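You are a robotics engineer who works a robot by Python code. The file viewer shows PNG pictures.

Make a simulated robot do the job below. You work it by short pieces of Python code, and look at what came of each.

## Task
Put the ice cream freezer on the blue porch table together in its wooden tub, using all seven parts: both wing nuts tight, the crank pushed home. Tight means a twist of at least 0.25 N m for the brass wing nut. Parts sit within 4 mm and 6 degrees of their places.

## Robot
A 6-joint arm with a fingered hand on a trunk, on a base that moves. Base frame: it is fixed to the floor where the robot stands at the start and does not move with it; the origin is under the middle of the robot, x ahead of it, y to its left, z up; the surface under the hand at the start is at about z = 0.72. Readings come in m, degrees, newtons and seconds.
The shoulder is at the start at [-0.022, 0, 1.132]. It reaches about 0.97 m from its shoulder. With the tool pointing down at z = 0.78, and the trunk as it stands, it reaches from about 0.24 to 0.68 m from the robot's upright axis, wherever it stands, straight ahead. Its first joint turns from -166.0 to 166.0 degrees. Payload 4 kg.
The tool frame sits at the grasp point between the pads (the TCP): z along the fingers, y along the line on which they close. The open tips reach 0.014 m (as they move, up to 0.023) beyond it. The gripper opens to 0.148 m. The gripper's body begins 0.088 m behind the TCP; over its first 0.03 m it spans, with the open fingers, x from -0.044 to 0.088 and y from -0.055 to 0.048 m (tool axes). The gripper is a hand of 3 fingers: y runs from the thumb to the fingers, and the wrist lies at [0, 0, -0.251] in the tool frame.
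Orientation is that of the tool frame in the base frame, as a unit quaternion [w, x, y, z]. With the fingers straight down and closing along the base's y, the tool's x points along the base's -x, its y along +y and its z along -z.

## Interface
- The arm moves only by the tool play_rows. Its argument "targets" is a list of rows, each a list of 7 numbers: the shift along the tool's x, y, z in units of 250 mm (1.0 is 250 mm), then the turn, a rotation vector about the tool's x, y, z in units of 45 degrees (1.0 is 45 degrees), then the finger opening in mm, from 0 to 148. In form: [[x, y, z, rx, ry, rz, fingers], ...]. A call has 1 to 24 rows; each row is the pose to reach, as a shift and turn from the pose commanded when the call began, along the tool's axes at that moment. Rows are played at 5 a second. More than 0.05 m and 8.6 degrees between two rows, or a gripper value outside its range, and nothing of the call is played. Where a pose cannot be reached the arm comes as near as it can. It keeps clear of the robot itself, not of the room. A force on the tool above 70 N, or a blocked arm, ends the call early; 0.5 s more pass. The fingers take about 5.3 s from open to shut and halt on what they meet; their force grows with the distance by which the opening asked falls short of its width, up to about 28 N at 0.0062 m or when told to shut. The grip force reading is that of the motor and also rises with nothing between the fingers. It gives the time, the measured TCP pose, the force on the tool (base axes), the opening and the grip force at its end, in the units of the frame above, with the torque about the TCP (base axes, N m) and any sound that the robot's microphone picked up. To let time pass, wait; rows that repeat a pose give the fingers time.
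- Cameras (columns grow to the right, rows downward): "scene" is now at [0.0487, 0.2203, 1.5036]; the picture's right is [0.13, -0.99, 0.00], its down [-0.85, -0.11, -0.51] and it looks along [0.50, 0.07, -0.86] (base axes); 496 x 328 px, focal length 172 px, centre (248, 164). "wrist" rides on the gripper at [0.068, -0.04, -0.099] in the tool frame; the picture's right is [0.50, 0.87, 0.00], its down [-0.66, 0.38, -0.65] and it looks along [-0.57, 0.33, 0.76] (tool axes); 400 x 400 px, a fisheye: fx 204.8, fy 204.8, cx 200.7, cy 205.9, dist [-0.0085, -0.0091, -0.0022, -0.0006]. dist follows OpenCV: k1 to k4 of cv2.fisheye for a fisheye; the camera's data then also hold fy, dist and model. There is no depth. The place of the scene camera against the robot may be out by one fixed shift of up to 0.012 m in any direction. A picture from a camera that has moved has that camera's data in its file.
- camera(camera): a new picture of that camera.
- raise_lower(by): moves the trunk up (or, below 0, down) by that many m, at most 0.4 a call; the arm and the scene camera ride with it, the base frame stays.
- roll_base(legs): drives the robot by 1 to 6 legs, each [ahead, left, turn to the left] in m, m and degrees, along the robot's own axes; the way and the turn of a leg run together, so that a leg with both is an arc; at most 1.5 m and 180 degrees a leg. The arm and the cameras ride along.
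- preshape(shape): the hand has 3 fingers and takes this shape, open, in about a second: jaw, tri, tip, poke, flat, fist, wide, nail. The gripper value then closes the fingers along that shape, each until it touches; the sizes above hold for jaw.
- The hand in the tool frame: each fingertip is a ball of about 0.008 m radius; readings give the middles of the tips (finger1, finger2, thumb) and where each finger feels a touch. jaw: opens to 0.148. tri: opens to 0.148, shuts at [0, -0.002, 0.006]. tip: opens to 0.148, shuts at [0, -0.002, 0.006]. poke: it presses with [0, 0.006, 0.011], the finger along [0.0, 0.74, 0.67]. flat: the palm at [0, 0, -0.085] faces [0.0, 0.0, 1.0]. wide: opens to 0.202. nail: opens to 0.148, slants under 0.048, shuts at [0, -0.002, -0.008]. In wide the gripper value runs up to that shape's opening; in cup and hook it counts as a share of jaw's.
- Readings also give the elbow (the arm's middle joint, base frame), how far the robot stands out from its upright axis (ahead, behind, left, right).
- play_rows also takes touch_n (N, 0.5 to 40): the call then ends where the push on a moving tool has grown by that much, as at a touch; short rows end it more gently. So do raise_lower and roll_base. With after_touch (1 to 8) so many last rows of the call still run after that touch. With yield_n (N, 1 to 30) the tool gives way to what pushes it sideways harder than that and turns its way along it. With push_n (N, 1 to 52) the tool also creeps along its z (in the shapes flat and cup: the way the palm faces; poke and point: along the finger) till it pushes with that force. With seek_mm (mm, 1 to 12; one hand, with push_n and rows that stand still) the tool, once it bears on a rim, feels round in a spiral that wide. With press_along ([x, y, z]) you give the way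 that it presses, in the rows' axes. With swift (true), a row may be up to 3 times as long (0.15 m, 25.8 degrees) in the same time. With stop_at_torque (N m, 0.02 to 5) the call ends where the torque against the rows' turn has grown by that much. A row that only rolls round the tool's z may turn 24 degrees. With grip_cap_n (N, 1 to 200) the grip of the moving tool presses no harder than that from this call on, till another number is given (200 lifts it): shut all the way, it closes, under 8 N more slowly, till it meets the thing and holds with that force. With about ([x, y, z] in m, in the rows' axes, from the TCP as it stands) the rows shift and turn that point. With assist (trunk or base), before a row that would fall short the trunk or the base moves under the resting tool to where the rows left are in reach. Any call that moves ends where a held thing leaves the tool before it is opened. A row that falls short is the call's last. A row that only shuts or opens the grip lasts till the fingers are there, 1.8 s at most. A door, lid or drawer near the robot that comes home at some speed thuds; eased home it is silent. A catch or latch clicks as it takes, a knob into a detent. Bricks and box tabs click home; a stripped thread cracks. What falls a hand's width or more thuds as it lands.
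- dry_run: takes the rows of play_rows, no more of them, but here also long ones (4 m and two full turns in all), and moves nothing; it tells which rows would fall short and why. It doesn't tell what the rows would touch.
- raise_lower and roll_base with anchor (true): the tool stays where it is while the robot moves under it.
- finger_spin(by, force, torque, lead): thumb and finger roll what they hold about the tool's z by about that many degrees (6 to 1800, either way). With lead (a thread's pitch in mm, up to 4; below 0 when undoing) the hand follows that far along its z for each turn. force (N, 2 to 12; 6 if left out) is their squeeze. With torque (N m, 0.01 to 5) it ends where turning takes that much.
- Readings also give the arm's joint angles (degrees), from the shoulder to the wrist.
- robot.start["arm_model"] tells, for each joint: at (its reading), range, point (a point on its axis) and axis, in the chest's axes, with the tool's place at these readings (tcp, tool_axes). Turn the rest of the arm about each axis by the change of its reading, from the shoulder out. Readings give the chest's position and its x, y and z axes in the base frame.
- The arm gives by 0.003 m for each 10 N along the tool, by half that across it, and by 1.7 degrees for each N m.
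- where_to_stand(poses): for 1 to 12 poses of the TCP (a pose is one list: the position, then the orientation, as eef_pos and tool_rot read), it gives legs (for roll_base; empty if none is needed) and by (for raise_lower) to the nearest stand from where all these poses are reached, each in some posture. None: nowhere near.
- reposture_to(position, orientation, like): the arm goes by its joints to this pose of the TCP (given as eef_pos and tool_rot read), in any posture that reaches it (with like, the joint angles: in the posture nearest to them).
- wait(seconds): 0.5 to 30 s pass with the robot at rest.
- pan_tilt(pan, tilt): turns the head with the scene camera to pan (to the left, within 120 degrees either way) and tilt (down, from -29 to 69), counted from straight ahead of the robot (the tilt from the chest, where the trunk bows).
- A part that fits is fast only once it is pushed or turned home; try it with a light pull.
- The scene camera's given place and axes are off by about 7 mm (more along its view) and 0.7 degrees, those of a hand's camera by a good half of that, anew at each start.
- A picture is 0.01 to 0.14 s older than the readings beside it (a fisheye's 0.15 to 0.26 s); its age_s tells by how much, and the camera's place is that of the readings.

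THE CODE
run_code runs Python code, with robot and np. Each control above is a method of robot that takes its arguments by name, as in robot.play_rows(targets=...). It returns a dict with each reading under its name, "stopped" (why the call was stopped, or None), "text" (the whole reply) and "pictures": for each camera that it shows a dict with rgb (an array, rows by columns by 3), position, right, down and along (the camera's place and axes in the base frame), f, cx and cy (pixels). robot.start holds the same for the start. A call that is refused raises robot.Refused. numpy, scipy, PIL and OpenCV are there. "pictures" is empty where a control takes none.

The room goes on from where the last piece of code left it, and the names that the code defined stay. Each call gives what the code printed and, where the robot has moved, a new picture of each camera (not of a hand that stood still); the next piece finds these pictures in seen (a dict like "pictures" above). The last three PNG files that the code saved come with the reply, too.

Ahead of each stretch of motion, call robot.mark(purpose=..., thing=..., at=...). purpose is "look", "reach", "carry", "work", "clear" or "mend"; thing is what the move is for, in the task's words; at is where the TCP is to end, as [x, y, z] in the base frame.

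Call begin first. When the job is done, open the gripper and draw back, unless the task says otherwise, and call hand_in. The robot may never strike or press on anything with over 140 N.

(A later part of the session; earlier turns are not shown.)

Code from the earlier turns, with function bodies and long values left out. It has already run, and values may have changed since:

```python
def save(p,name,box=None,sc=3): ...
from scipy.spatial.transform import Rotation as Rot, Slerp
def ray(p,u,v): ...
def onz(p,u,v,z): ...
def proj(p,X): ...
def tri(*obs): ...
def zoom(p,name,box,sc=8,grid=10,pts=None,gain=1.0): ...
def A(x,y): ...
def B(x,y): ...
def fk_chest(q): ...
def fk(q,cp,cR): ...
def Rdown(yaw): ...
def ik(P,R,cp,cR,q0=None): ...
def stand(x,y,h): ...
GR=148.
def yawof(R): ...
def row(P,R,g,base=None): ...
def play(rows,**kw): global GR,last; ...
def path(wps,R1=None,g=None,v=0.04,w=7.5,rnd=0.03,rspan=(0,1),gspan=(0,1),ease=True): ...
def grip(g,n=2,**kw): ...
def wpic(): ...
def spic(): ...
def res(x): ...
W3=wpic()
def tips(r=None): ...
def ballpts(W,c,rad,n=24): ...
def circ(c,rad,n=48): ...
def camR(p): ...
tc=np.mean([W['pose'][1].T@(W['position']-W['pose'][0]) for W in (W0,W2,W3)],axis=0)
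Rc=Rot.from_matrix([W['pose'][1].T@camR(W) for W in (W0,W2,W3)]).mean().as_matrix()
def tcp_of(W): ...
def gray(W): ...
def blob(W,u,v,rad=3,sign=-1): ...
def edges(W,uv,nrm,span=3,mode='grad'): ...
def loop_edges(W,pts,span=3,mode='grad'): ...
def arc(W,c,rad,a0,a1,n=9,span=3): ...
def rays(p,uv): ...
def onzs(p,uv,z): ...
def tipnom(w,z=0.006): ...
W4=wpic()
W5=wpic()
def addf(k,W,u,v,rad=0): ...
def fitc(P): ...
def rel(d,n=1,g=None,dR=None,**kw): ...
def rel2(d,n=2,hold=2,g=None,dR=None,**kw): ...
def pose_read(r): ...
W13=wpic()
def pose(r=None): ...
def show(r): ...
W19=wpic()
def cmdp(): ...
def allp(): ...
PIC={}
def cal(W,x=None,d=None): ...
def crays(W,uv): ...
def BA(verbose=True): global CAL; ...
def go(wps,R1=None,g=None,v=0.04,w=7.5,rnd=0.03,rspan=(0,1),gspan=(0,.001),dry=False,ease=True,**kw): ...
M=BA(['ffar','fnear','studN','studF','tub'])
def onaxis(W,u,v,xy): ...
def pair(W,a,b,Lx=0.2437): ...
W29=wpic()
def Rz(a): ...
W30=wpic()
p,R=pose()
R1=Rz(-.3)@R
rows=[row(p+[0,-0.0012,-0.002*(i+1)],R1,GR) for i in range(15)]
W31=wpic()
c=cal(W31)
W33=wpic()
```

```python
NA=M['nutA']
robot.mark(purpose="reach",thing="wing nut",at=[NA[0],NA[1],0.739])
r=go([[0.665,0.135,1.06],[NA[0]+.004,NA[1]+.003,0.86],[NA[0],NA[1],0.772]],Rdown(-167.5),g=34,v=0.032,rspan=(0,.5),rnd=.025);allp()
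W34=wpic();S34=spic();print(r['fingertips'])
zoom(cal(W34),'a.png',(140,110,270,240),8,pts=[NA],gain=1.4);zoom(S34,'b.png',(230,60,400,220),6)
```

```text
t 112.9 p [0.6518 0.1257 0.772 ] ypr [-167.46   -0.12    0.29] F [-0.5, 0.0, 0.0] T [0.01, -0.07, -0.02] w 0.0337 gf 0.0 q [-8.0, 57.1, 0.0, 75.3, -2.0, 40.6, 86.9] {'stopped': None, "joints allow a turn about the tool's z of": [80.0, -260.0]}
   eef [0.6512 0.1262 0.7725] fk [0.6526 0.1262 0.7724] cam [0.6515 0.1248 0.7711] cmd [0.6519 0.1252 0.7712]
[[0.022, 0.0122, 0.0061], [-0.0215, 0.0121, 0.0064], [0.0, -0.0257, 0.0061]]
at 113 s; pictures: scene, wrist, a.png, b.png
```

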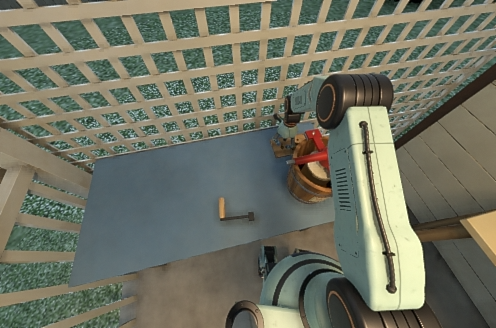

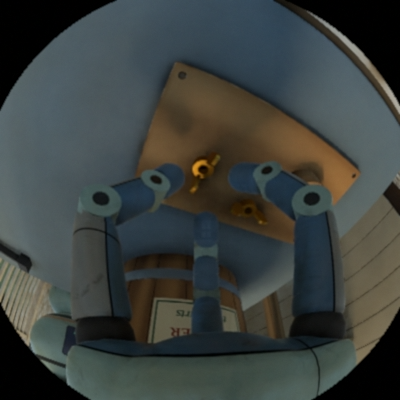

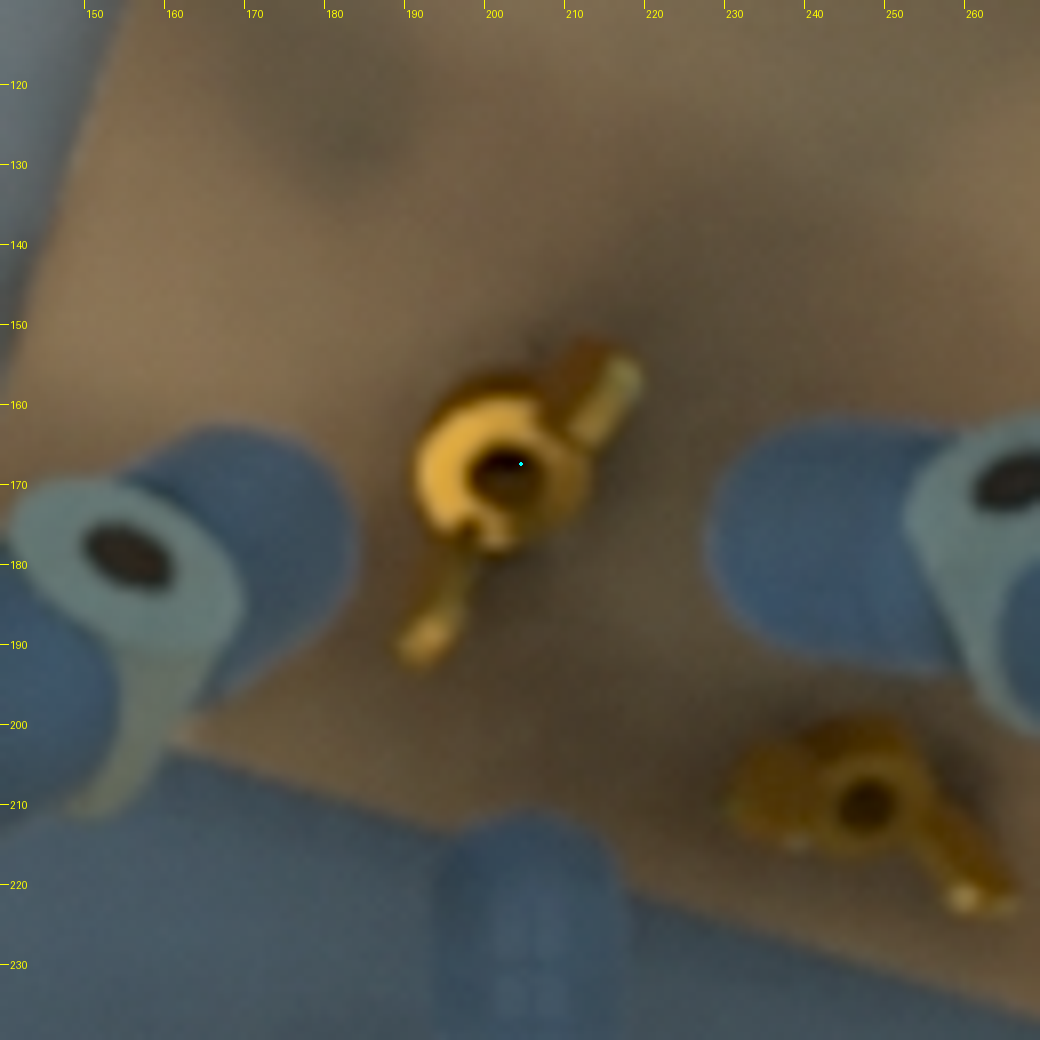

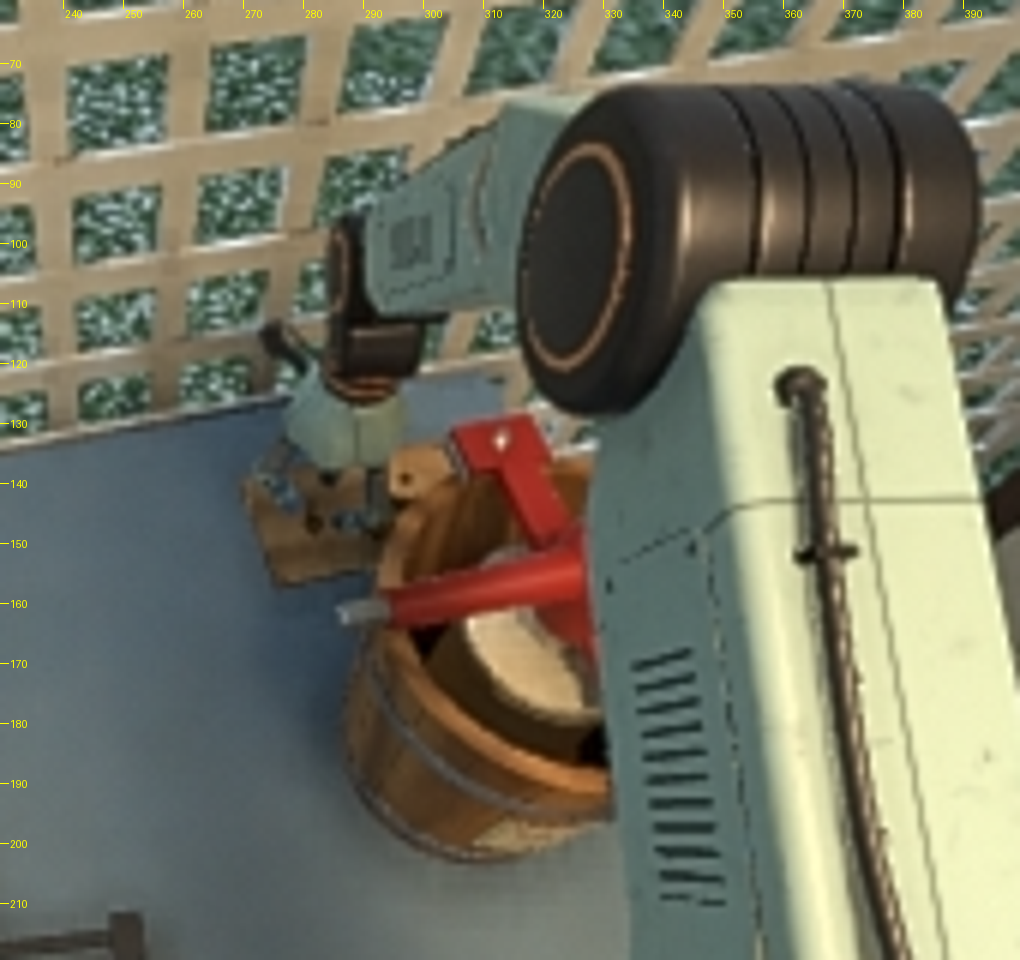

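```python
addf('nutA',W34,202.8,169.4);addf('nutB',W34,247.9,210);addf('sFL',W34,182,75,4)
addf('studN',W33,96.2,148);addf('nutA',W33,305.3,85,1.6);addf('sFL',W33,327,73.6,1.6)
M=BA(['nutA','nutB','sFL','sNL','studN','studF'])
c=cal(W34);a=onz(c,217.3,156,.741);b=onz(c,192.5,189.8,.741);print(a,b,(a+b)/2,np.degrees(np.arctan2(*(a-b)[1::-1])))
def tcp_cal(W):
    d=PIC.get(id(W),np.zeros(6));R=camR(W);P=W['position']+R@d[:3];R=R@Rot.from_rotvec(d[3:]).as_matrix()@Rc.T;return P-R@tc,R
NA=M['nutA'];print(tcp_cal(W34)[0])
d=NA-tcp_cal(W34)[0];print(d)
p,R=pose()
rows=[row(p+[d[0],d[1],-z],Rdown(-167.5),GR) for z in [.004,.009,.014,.019,.023,.026,.028,.030,.032,.034,.036,.038]]
r=play(rows,touch_n=2.5);allp()
W35=wpic();zoom(cal(W35),'a.png',(140,130,270,260),8,pts=[NA],gain=1.4);print(r['fingertips'])
```

```text
cal mm [-3.4962 -1.8572  1.198 ] deg [0.3498 0.0556 0.1964] sd [0.3709 0.6029 0.688 ] [0.0736 0.078  0.058 ] pic rms [0.4188 0.4275 0.4098 0.8765 0.9051 1.0782]
sNL [0.5962 0.1505 0.7242] sd [0.6 0.5 1.5] [0.4 0.2 0.2 0.1 0.1 0.1 0.3]
sFL [0.6941 0.1844 0.7262] sd [0.5 0.4 1.3] [0.  0.5 0.4 0.5 0.1 0.2 0.2 0.4]
nutB [0.6479 0.0668 0.7331] sd [0.5 0.6 1.2] [0.2 0.1 0.2 0.3 0.3 0. ]
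nutA [0.6515 0.1261 0.7341] sd [0.4 0.4 1.1] [0.1 0.3 0.2 0.4 0.1 0.1 0.  0.1 0.5]
studN [ 0.3399 -0.0347  0.9679] sd [0.6 0.7 1.2] [0.2 0.9 0.3 0.3 0.1 0.8]
studF [0.571  0.0421 0.9671] sd [0.5 0.4 0.9] [0.3 0.5 1.1 0.8 0.5 0.5 0.1]
[0.6692 0.1288 0.741 ] [0.6356 0.1223 0.741 ] [0.6524 0.1256 0.741 ] 10.973770458075375
[0.652  0.1245 0.771 ]
[-0.0005  0.0016 -0.0369]
t 115.3 p [0.6519 0.127  0.7432] ypr [-167.4     0.02   -0.15] F [-0.2, 0.5, 1.3] T [-0.02, -0.01, 0.0] w 0.0342 gf 0.0 q [-7.9, 60.5, 0.0, 73.6, -1.3, 38.8, 86.3] {'stopped': "stopped in row 10: the force on the tool changed by as much as was asked; the commanded pose now lies on the row's line, as far along as the tool got", 'touch': [[0.0203, 0.0132, 0.0145], None, None], "joints allow a turn about the tool's z of": [80.0, -260.0]}
   eef [0.6512 0.1263 0.7436] fk [0.6526 0.1277 0.7438] cam [0.6518 0.1269 0.7421] cmd [0.6508 0.1268 0.7431]
[[0.0214, 0.012, 0.0058], [-0.0215, 0.0121, 0.0064], [0.0, -0.0257, 0.0061]]
at 115 s; pictures: scene, wrist, a.png
```

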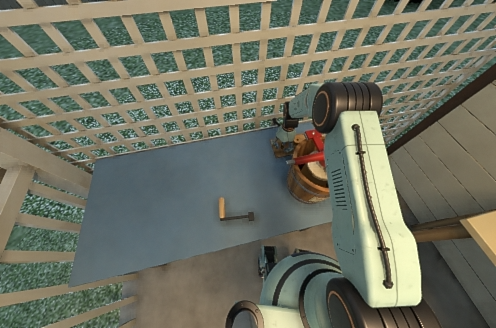

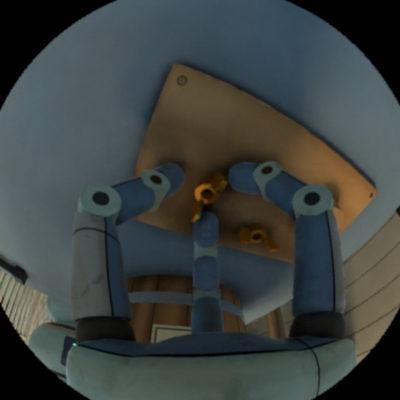

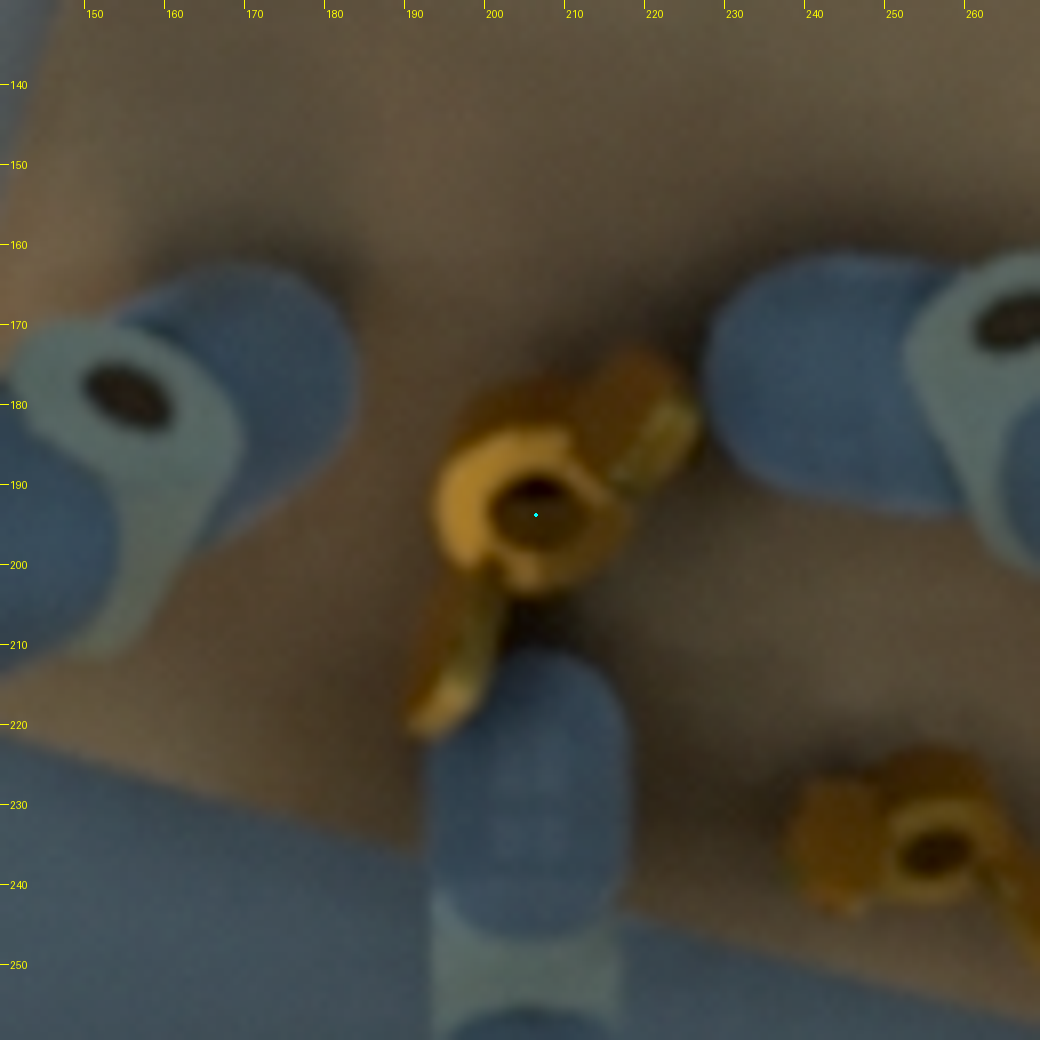

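```python
r=grip(0,2,grip_cap_n=7);print(r['fingertips'])
W36=wpic();zoom(cal(W36),'a.png',(140,130,270,260),8,pts=[NA],gain=1.4)
if r['grip_width']>0.008:
    robot.mark(purpose="carry",thing="wing nut",at=[0.34,-0.0347,0.983])
    r=rel([0,0,0.04],5);print(r['fingertips'])
    W37=wpic();zoom(cal(W37),'b.png',(140,130,270,260),8,gain=1.4)
```

```text
t 117.3 p [0.6519 0.127  0.7433] ypr [-167.39    0.02   -0.16] F [0.1, 0.5, 0.5] T [0.01, -0.03, 0.0] w 0.0133 gf 5.0 q [-7.9, 60.5, 0.0, 73.6, -1.3, 38.8, 86.3] {'stopped': None, 'mean force': [-0.21, -0.14, 0.98], 'touch': [[0.0078, 0.0048, 0.0071], [-0.004, 0.0018, 0.007], [0.0014, -0.0094, 0.0068]], "joints allow a turn about the tool's z of": [80.0, -260.0]}
[[0.0121, 0.0078, 0.005], [-0.0094, 0.0051, 0.0052], [-0.0001, -0.0148, 0.0059]]
t 118.3 p [0.6511 0.1274 0.7679] ypr [-167.36    0.03   -0.15] F [0.4, -0.3, 0.0] T [0.01, -0.01, 0.0] w 0.0034 gf 0.0 q [-8.0, 57.5, 0.0, 75.3, -1.3, 40.1, 86.3] {'stopped': 'stopped in row 4: the held thing left the tool; the commanded pose is now the measured one', "joints allow a turn about the tool's z of": [80.0, -260.0]}
[[0.0101, 0.0045, 0.0061], [-0.0075, 0.004, 0.0058], [0.0005, -0.0095, 0.006]]
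at 118 s; pictures: scene, wrist, a.png, b.png
```

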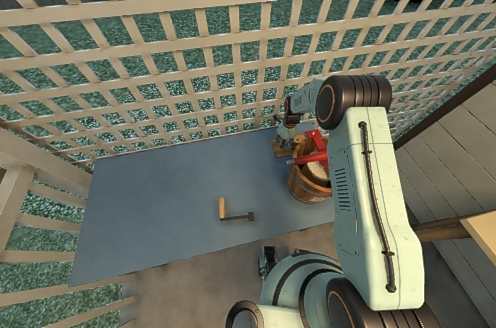

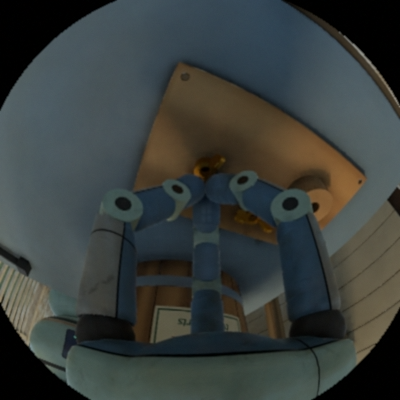

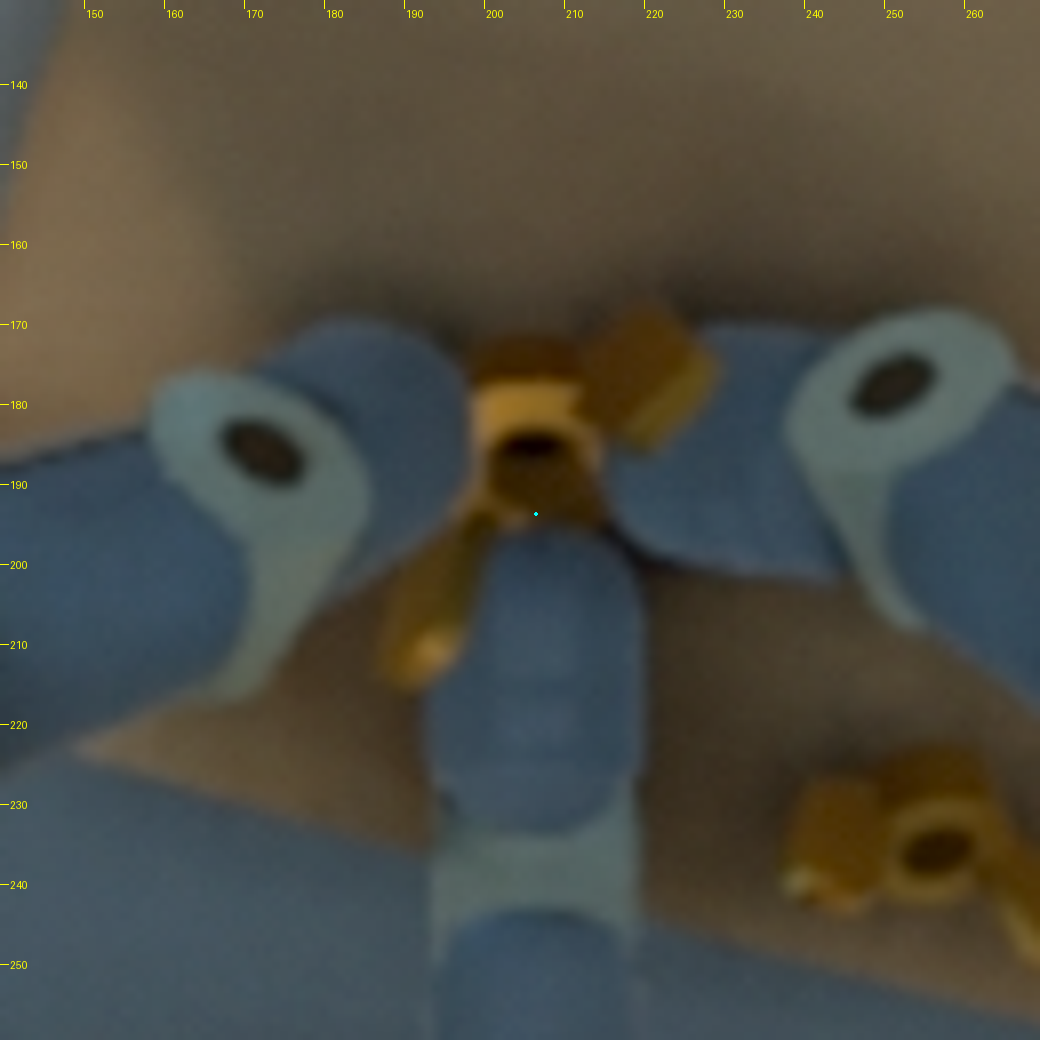

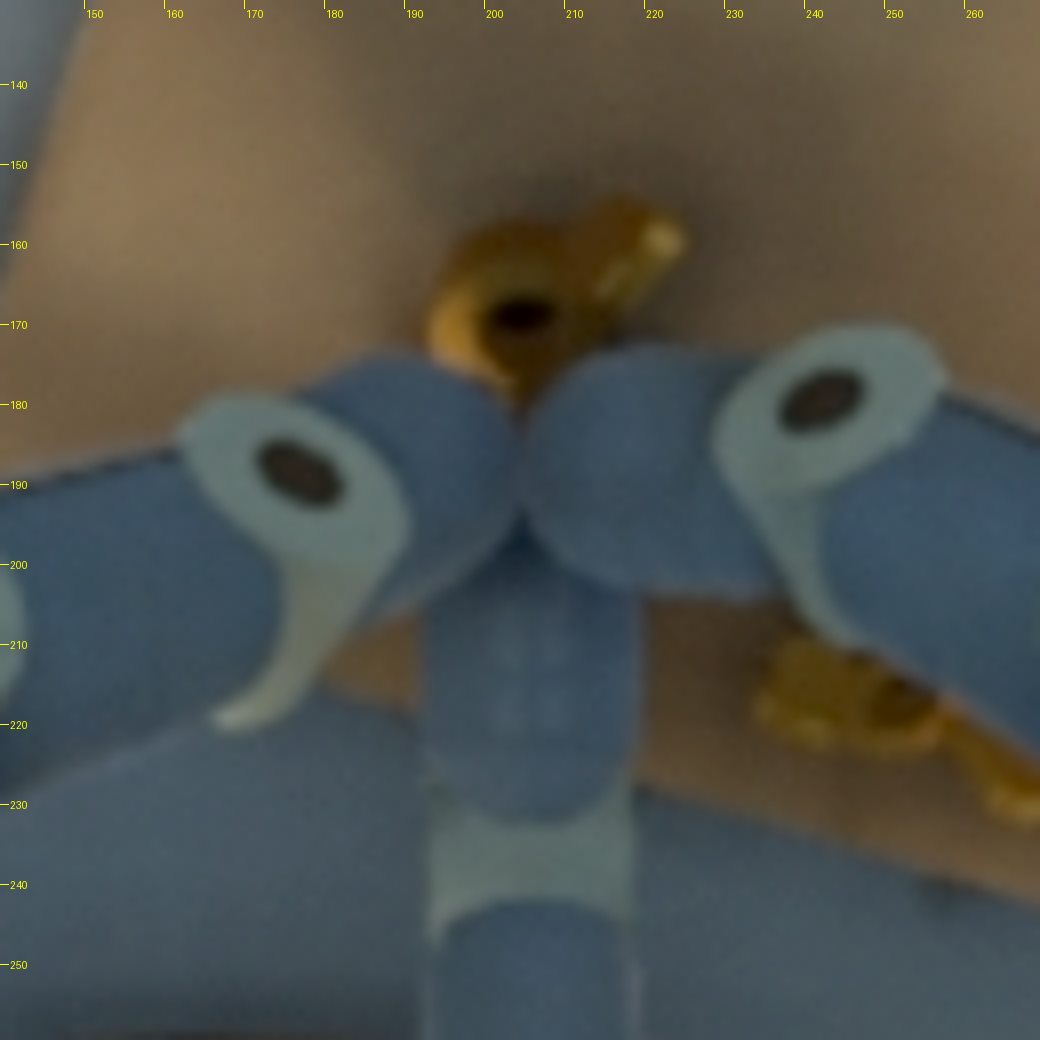

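```python
robot.mark(purpose="mend",thing="wing nut",at=[NA[0],NA[1],0.735])
r=robot.preshape(shape='nail');last=r;GR=r['grip_width']*1000;show(r);print(r['fingertips'])
r=grip(32,3);print(r['fingertips'])
W38=wpic();S38=spic();zoom(cal(W38),'a.png',(60,100,350,300),5,gain=1.4,pts=np.vstack([ballpts(W38,c_,0.008) for c_ in tips()]));zoom(S38,'b.png',(255,100,325,170),12)
```

```text
t 119.2 p [0.651  0.1274 0.768 ] ypr [-167.37    0.03   -0.15] F [-0.4, 0.4, 0.5] T [-0.02, -0.01, -0.01] w 0.1392 gf 0.0 q [-8.0, 57.5, 0.0, 75.3, -1.3, 40.1, 86.3] {'stopped': None}
[[0.0669, 0.0393, 0.0075], [-0.0685, 0.0398, 0.0074], [-0.0001, -0.0783, 0.0075]]
t 122.1 p [0.651  0.1274 0.7679] ypr [-167.37    0.03   -0.15] F [0.3, -0.2, -0.2] T [0.01, -0.02, -0.01] w 0.0316 gf 0.0 q [-8.0, 57.5, 0.0, 75.3, -1.3, 40.1, 86.3] {'stopped': None, 'mean force': [0.07, 0.12, -0.17], "joints allow a turn about the tool's z of": [80.0, -260.0]}
[[0.021, 0.0128, -0.0082], [-0.0205, 0.012, -0.008], [0.0001, -0.0248, -0.0077]]
at 122 s; pictures: scene, wrist, a.png, b.png
```

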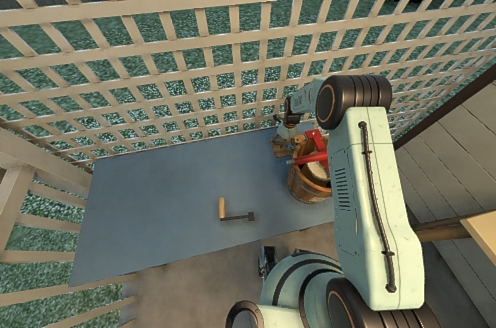

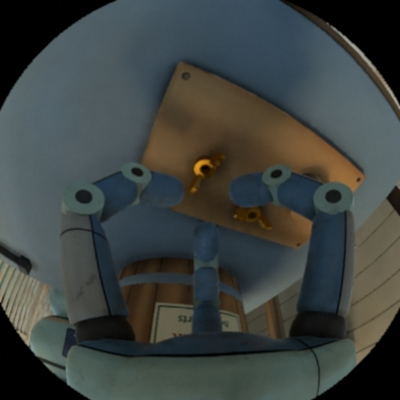

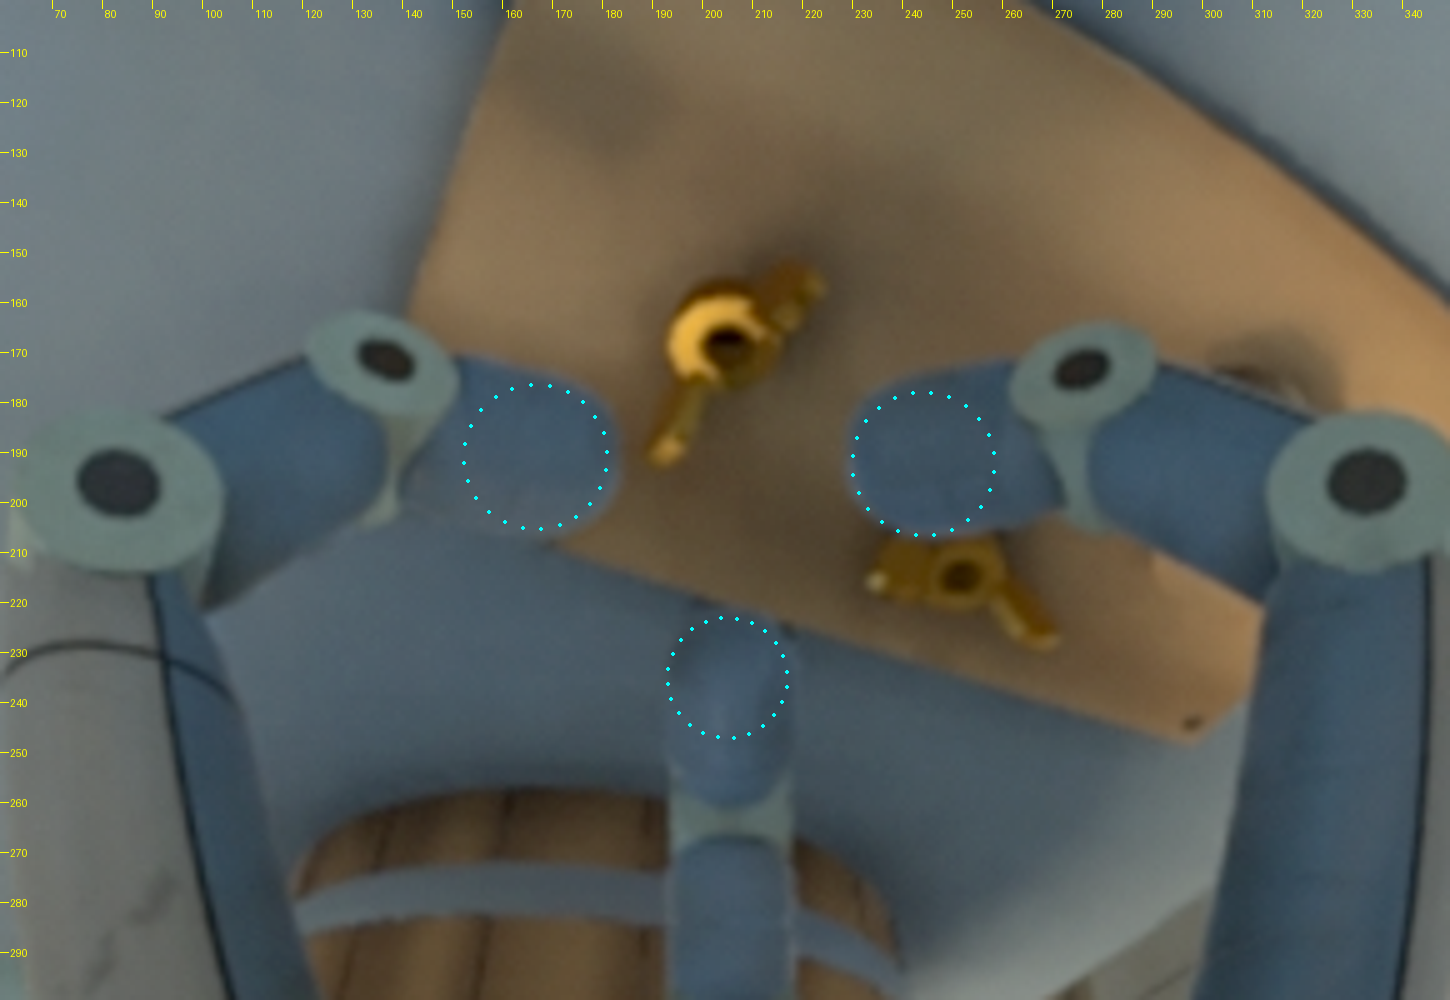

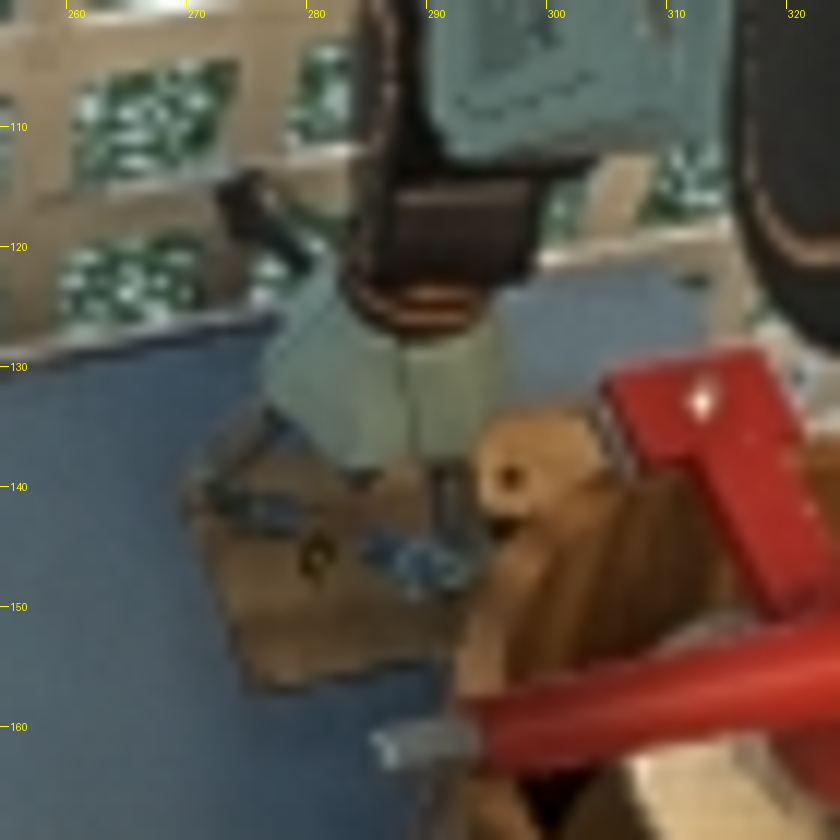

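```python
addf('nutB',W38,251.7,214.8,4);addf('sFL',W38,185.5,76.5,4)
M=BA(['nutA','nutB','sFL'])
c=cal(W38);h=onz(c,205,168.8,M['nutA'][2]);a=onz(c,222,157,.7415);b=onz(c,192.6,189.5,.7415);ang=np.degrees(np.arctan2(*(a-b)[1::-1]));print(h,(a+b)/2,ang)
d=h-tcp_cal(W38)[0];print(d)
p,R=pose();R1=Rdown(ang-180)
zs=[.004,.009,.014,.019,.024,.028,.031,.034,.036,.038,.040,.042,.044,.046,.048]
sl=Slerp([0,1],Rot.from_matrix([R,R1]))
rows=[row(p+[d[0]*min(1,(i+1)/2),d[1]*min(1,(i+1)/2),-z],sl(min(1,(i+1)/3)).as_matrix(),GR) for i,z in enumerate(zs)]
r=play(rows,touch_n=2.5);allp()
W39=wpic();zoom(cal(W39),'a.png',(140,130,270,260),8,pts=[h],gain=1.4);print(r['fingertips'])
```

```text
cal mm [-3.4805 -1.8001  1.2383] deg [0.3661 0.0486 0.1857] sd [0.3666 0.6002 0.6847] [0.0732 0.0776 0.0575] pic rms [0.401  0.4304 0.4316 0.879  0.8894 1.0421]
sFL [0.694  0.1845 0.7264] sd [0.4 0.4 1.2] [0.1 0.6 0.4 0.5 0.2 0.2 0.1 0.4 0.4]
nutB [0.6478 0.0668 0.734 ] sd [0.4 0.5 1.1] [0.3 0.2 0.3 0.2 0.2 0.3 0.6]
nutA [0.6514 0.1261 0.7344] sd [0.4 0.4 1.1] [0.1 0.2 0.2 0.4 0.2 0.1 0.1 0.1 0.5]
[0.6535 0.1289 0.7344] [0.6541 0.1281 0.7415] 5.621718986607286
[ 0.0028  0.0027 -0.0325]
t 125.3 p [0.6542 0.13   0.7281] ypr [-174.32    0.01   -0.16] F [-0.5, 0.1, 1.7] T [-0.01, -0.02, 0.0] w 0.0317 gf 0.1 q [-8.1, 62.7, 0.0, 71.7, -1.3, 38.5, 93.4] {'stopped': "stopped in row 13: the force on the tool changed by as much as was asked; the commanded pose now lies on the row's line, as far along as the tool got", 'touch': [[0.0161, 0.0106, 0.0001], [-0.0168, 0.0109, 0.0008], None], "joints allow a turn about the tool's z of": [80.0, -260.0]}
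   eef [0.6536 0.1297 0.7281] fk [0.6548 0.1306 0.7286] cam [0.6541 0.1296 0.7276] cmd [0.6535 0.13   0.728 ]
[[0.021, 0.0128, -0.0082], [-0.0205, 0.012, -0.008], [0.0001, -0.0248, -0.0077]]
at 125 s; pictures: scene, wrist, a.png
```

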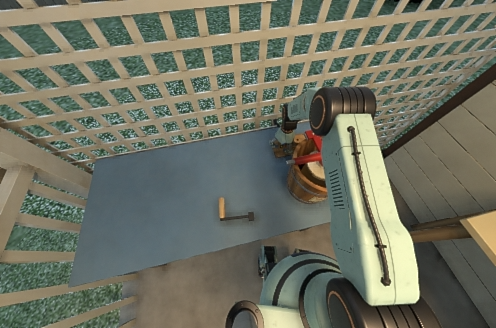

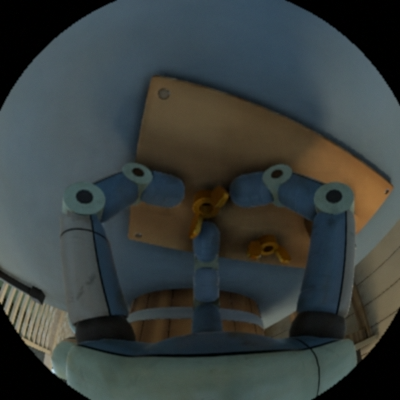

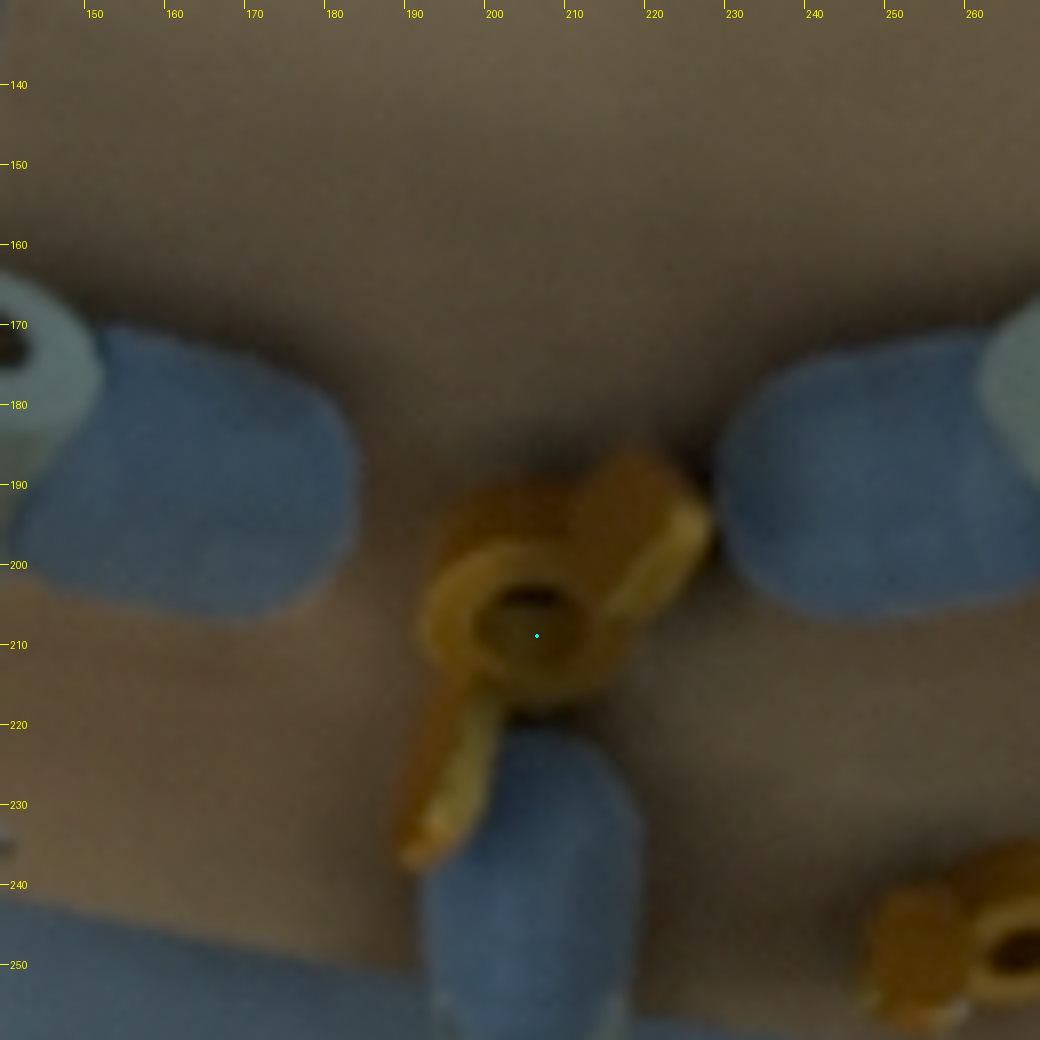

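```python
r=grip(0,3,grip_cap_n=5,push_n=3);print(r['fingertips'])
W40=wpic();zoom(cal(W40),'a.png',(140,130,270,260),8,pts=[h],gain=1.5)
```

```text
t 126.8 p [0.6537 0.1297 0.727 ] ypr [-174.3    -0.07   -0.16] F [0.3, 0.7, 0.0] T [0.03, 0.01, 0.04] w 0.0139 gf 5.1 q [-8.1, 62.8, 0.0, 71.6, -1.3, 38.5, 93.4] {'stopped': None, 'mean force': [-0.06, -0.17, 1.01], 'touch': [[0.0057, 0.0028, -0.0086], [-0.0058, 0.0025, -0.0079], [0.0003, -0.0096, -0.009]], "joints allow a turn about the tool's z of": [80.0, -260.0]}
[[0.0105, 0.0063, -0.0089], [-0.0108, 0.006, -0.0088], [-0.0006, -0.0162, -0.0086]]
at 127 s; pictures: scene, wrist, a.png
```

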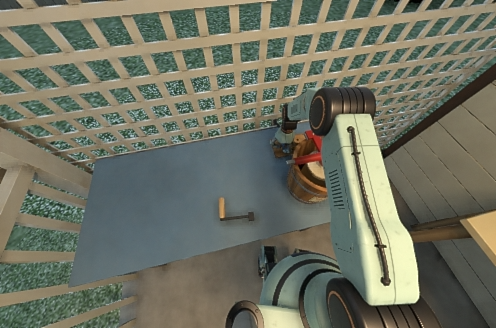

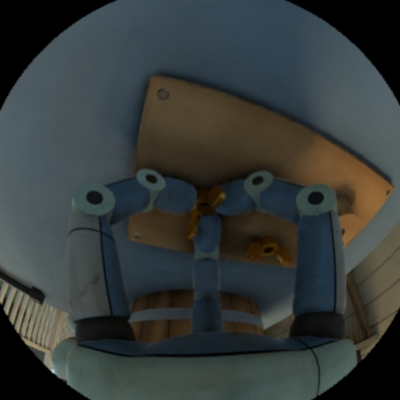

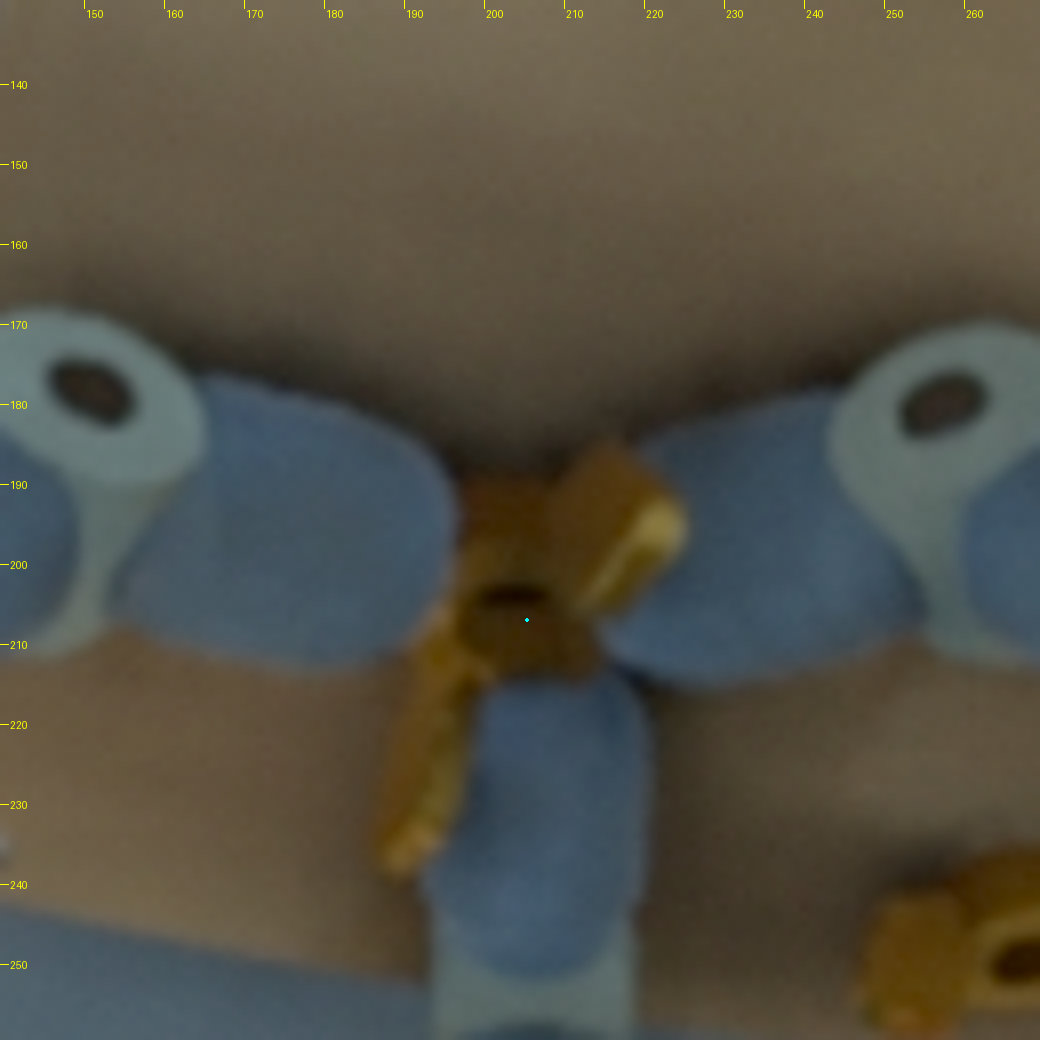

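```python
robot.mark(purpose="carry",thing="wing nut",at=[0.34,-0.0347,0.97])
r=rel([0,0,0.04],5);print(r['fingertips'])
W41=wpic();zoom(cal(W41),'a.png',(140,130,270,260),8,gain=1.5)
```

```text
t 128.2 p [0.6535 0.1295 0.7668] ypr [-174.31   -0.02   -0.19] F [0.3, 0.6, -0.4] T [-0.01, 0.03, 0.02] w 0.0134 gf 5.2 q [-8.1, 57.9, 0.0, 74.6, -1.3, 40.5, 93.4] {'stopped': None, 'touch': [[0.0057, 0.0032, -0.0088], [-0.0058, 0.0031, -0.0081], [0.0001, -0.0105, -0.0077]], "joints allow a turn about the tool's z of": [80.0, -260.0]}
[[0.0105, 0.0063, -0.0089], [-0.0108, 0.006, -0.0088], [-0.0006, -0.0162, -0.0086]]
at 128 s; pictures: scene, wrist, a.png
```

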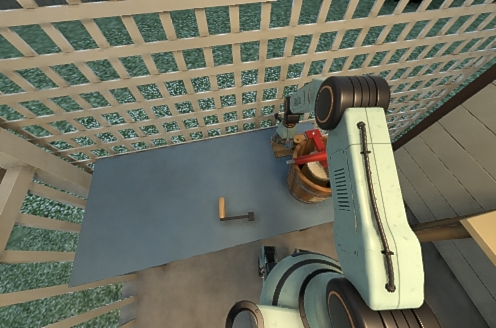

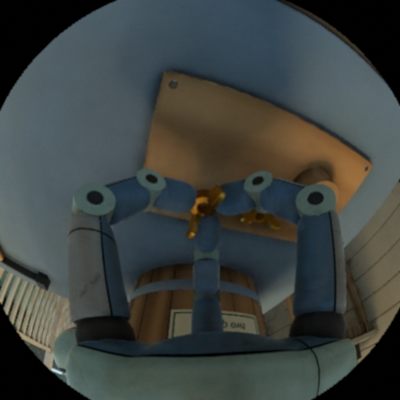

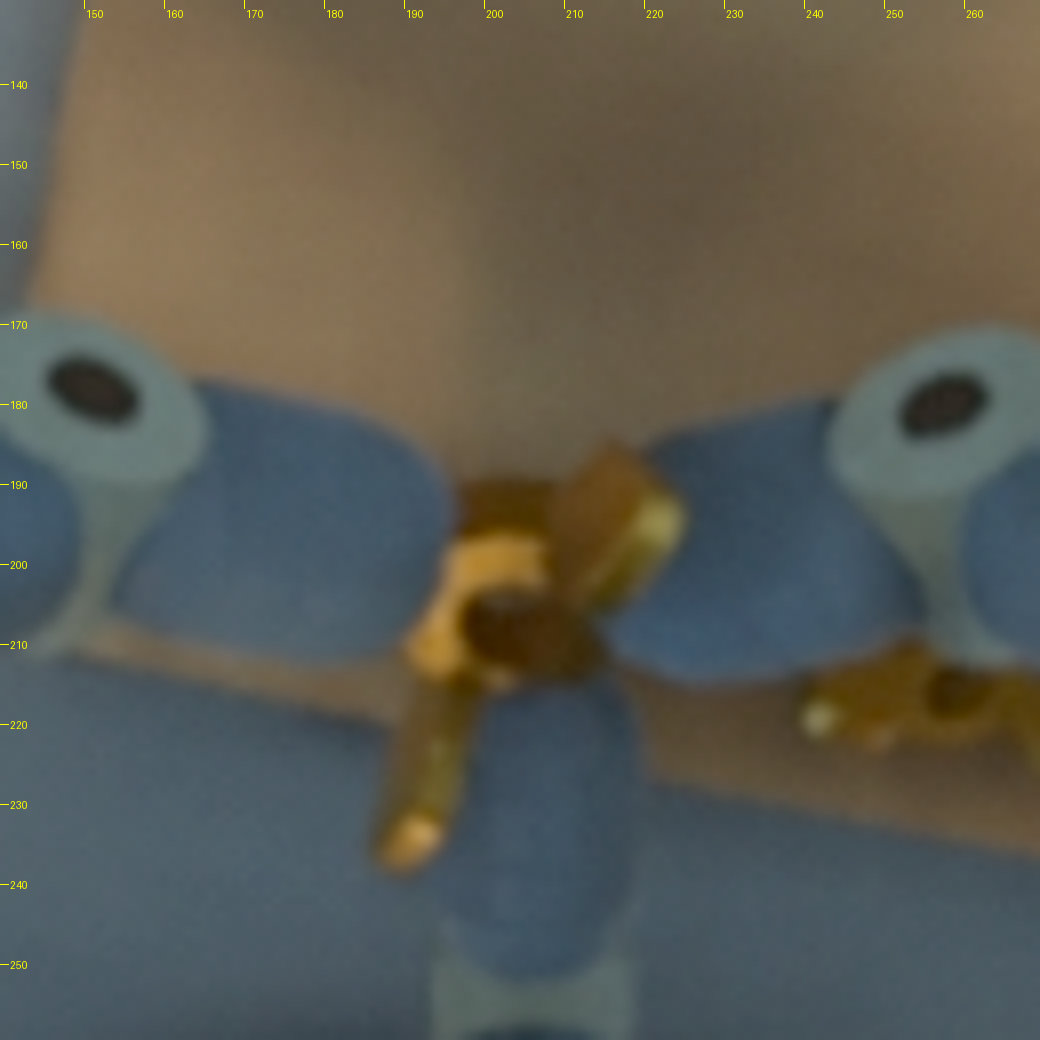

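```python
SN=M['studN'];p,R=pose()
def rvto(yaw,turns_from=None):
    y0=yawof(pose()[1])[0] if turns_from is None else turns_from
    return np.array([0,0,np.radians(yaw-y0)])
wp=[[0.657,0.132,0.90],[0.62,0.125,1.065],[0.36,-0.01,1.065],[SN[0],SN[1],1.02],[SN[0],SN[1],0.997]]
go(wp,rvto(57),v=0.03,w=8.2,rspan=(.25,.93),rnd=.015,dry=True)
r=go(wp,rvto(57),v=0.03,w=8.2,rspan=(.25,.93),rnd=.015);allp()
W42=wpic();zoom(cal(W42),'a.png',(140,130,270,260),8,gain=1.3,pts=[SN])
```

```text
38 would fall short: row 15, 16, 17, 18, 19 (row 15: joint 6 at its end (1 is at the shoulder); short by 0.007 m and 80.0 degrees; another posture of the arm reaches the last pose; with assist the robot looks for a place from which the rows are in reach)
fingertips at the last pose, as now bent (base frame): [[0.329, -0.039, 1.006], [0.341, -0.021, 1.006], [0.353, -0.042, 1.006]]
t 132.4 p [0.5648 0.0985 1.0646] ypr [-75.41  -0.28  -0.18] F [-0.8, 0.2, 0.4] T [0.02, 0.0, 0.03] w 0.0135 gf 5.0 q [-6.9, 18.8, 0.0, 93.5, -1.3, 60.7, -7.1] {'stopped': None, 'touch': [[0.0071, 0.003, -0.0079], [-0.0065, 0.0029, -0.0078], [-0.0002, -0.0101, -0.0079]], "joints allow a turn about the tool's z of": [180.0, -160.0]}
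t 136.6 p [ 0.3401 -0.0337  0.9969] ypr [56.68  0.23 -0.4 ] F [0.2, 0.2, 0.3] T [-0.01, 0.02, 0.02] w 0.0131 gf 5.1 q [15.1, -3.3, 0.0, 140.1, 2.7, 35.9, -163.8] {'stopped': None, 'touch': [[0.0076, 0.0019, -0.008], [-0.0059, 0.002, -0.0087], [-0.0005, -0.0102, -0.0075]], "joints allow a turn about the tool's z of": [330.0, -10.0]}
   eef [ 0.3395 -0.033   0.9973] fk [ 0.3409 -0.0333  0.997 ] cam [ 0.3397 -0.0348  0.9963] cmd [ 0.3397 -0.0344  0.9973]
at 137 s; pictures: scene, wrist, a.png
```

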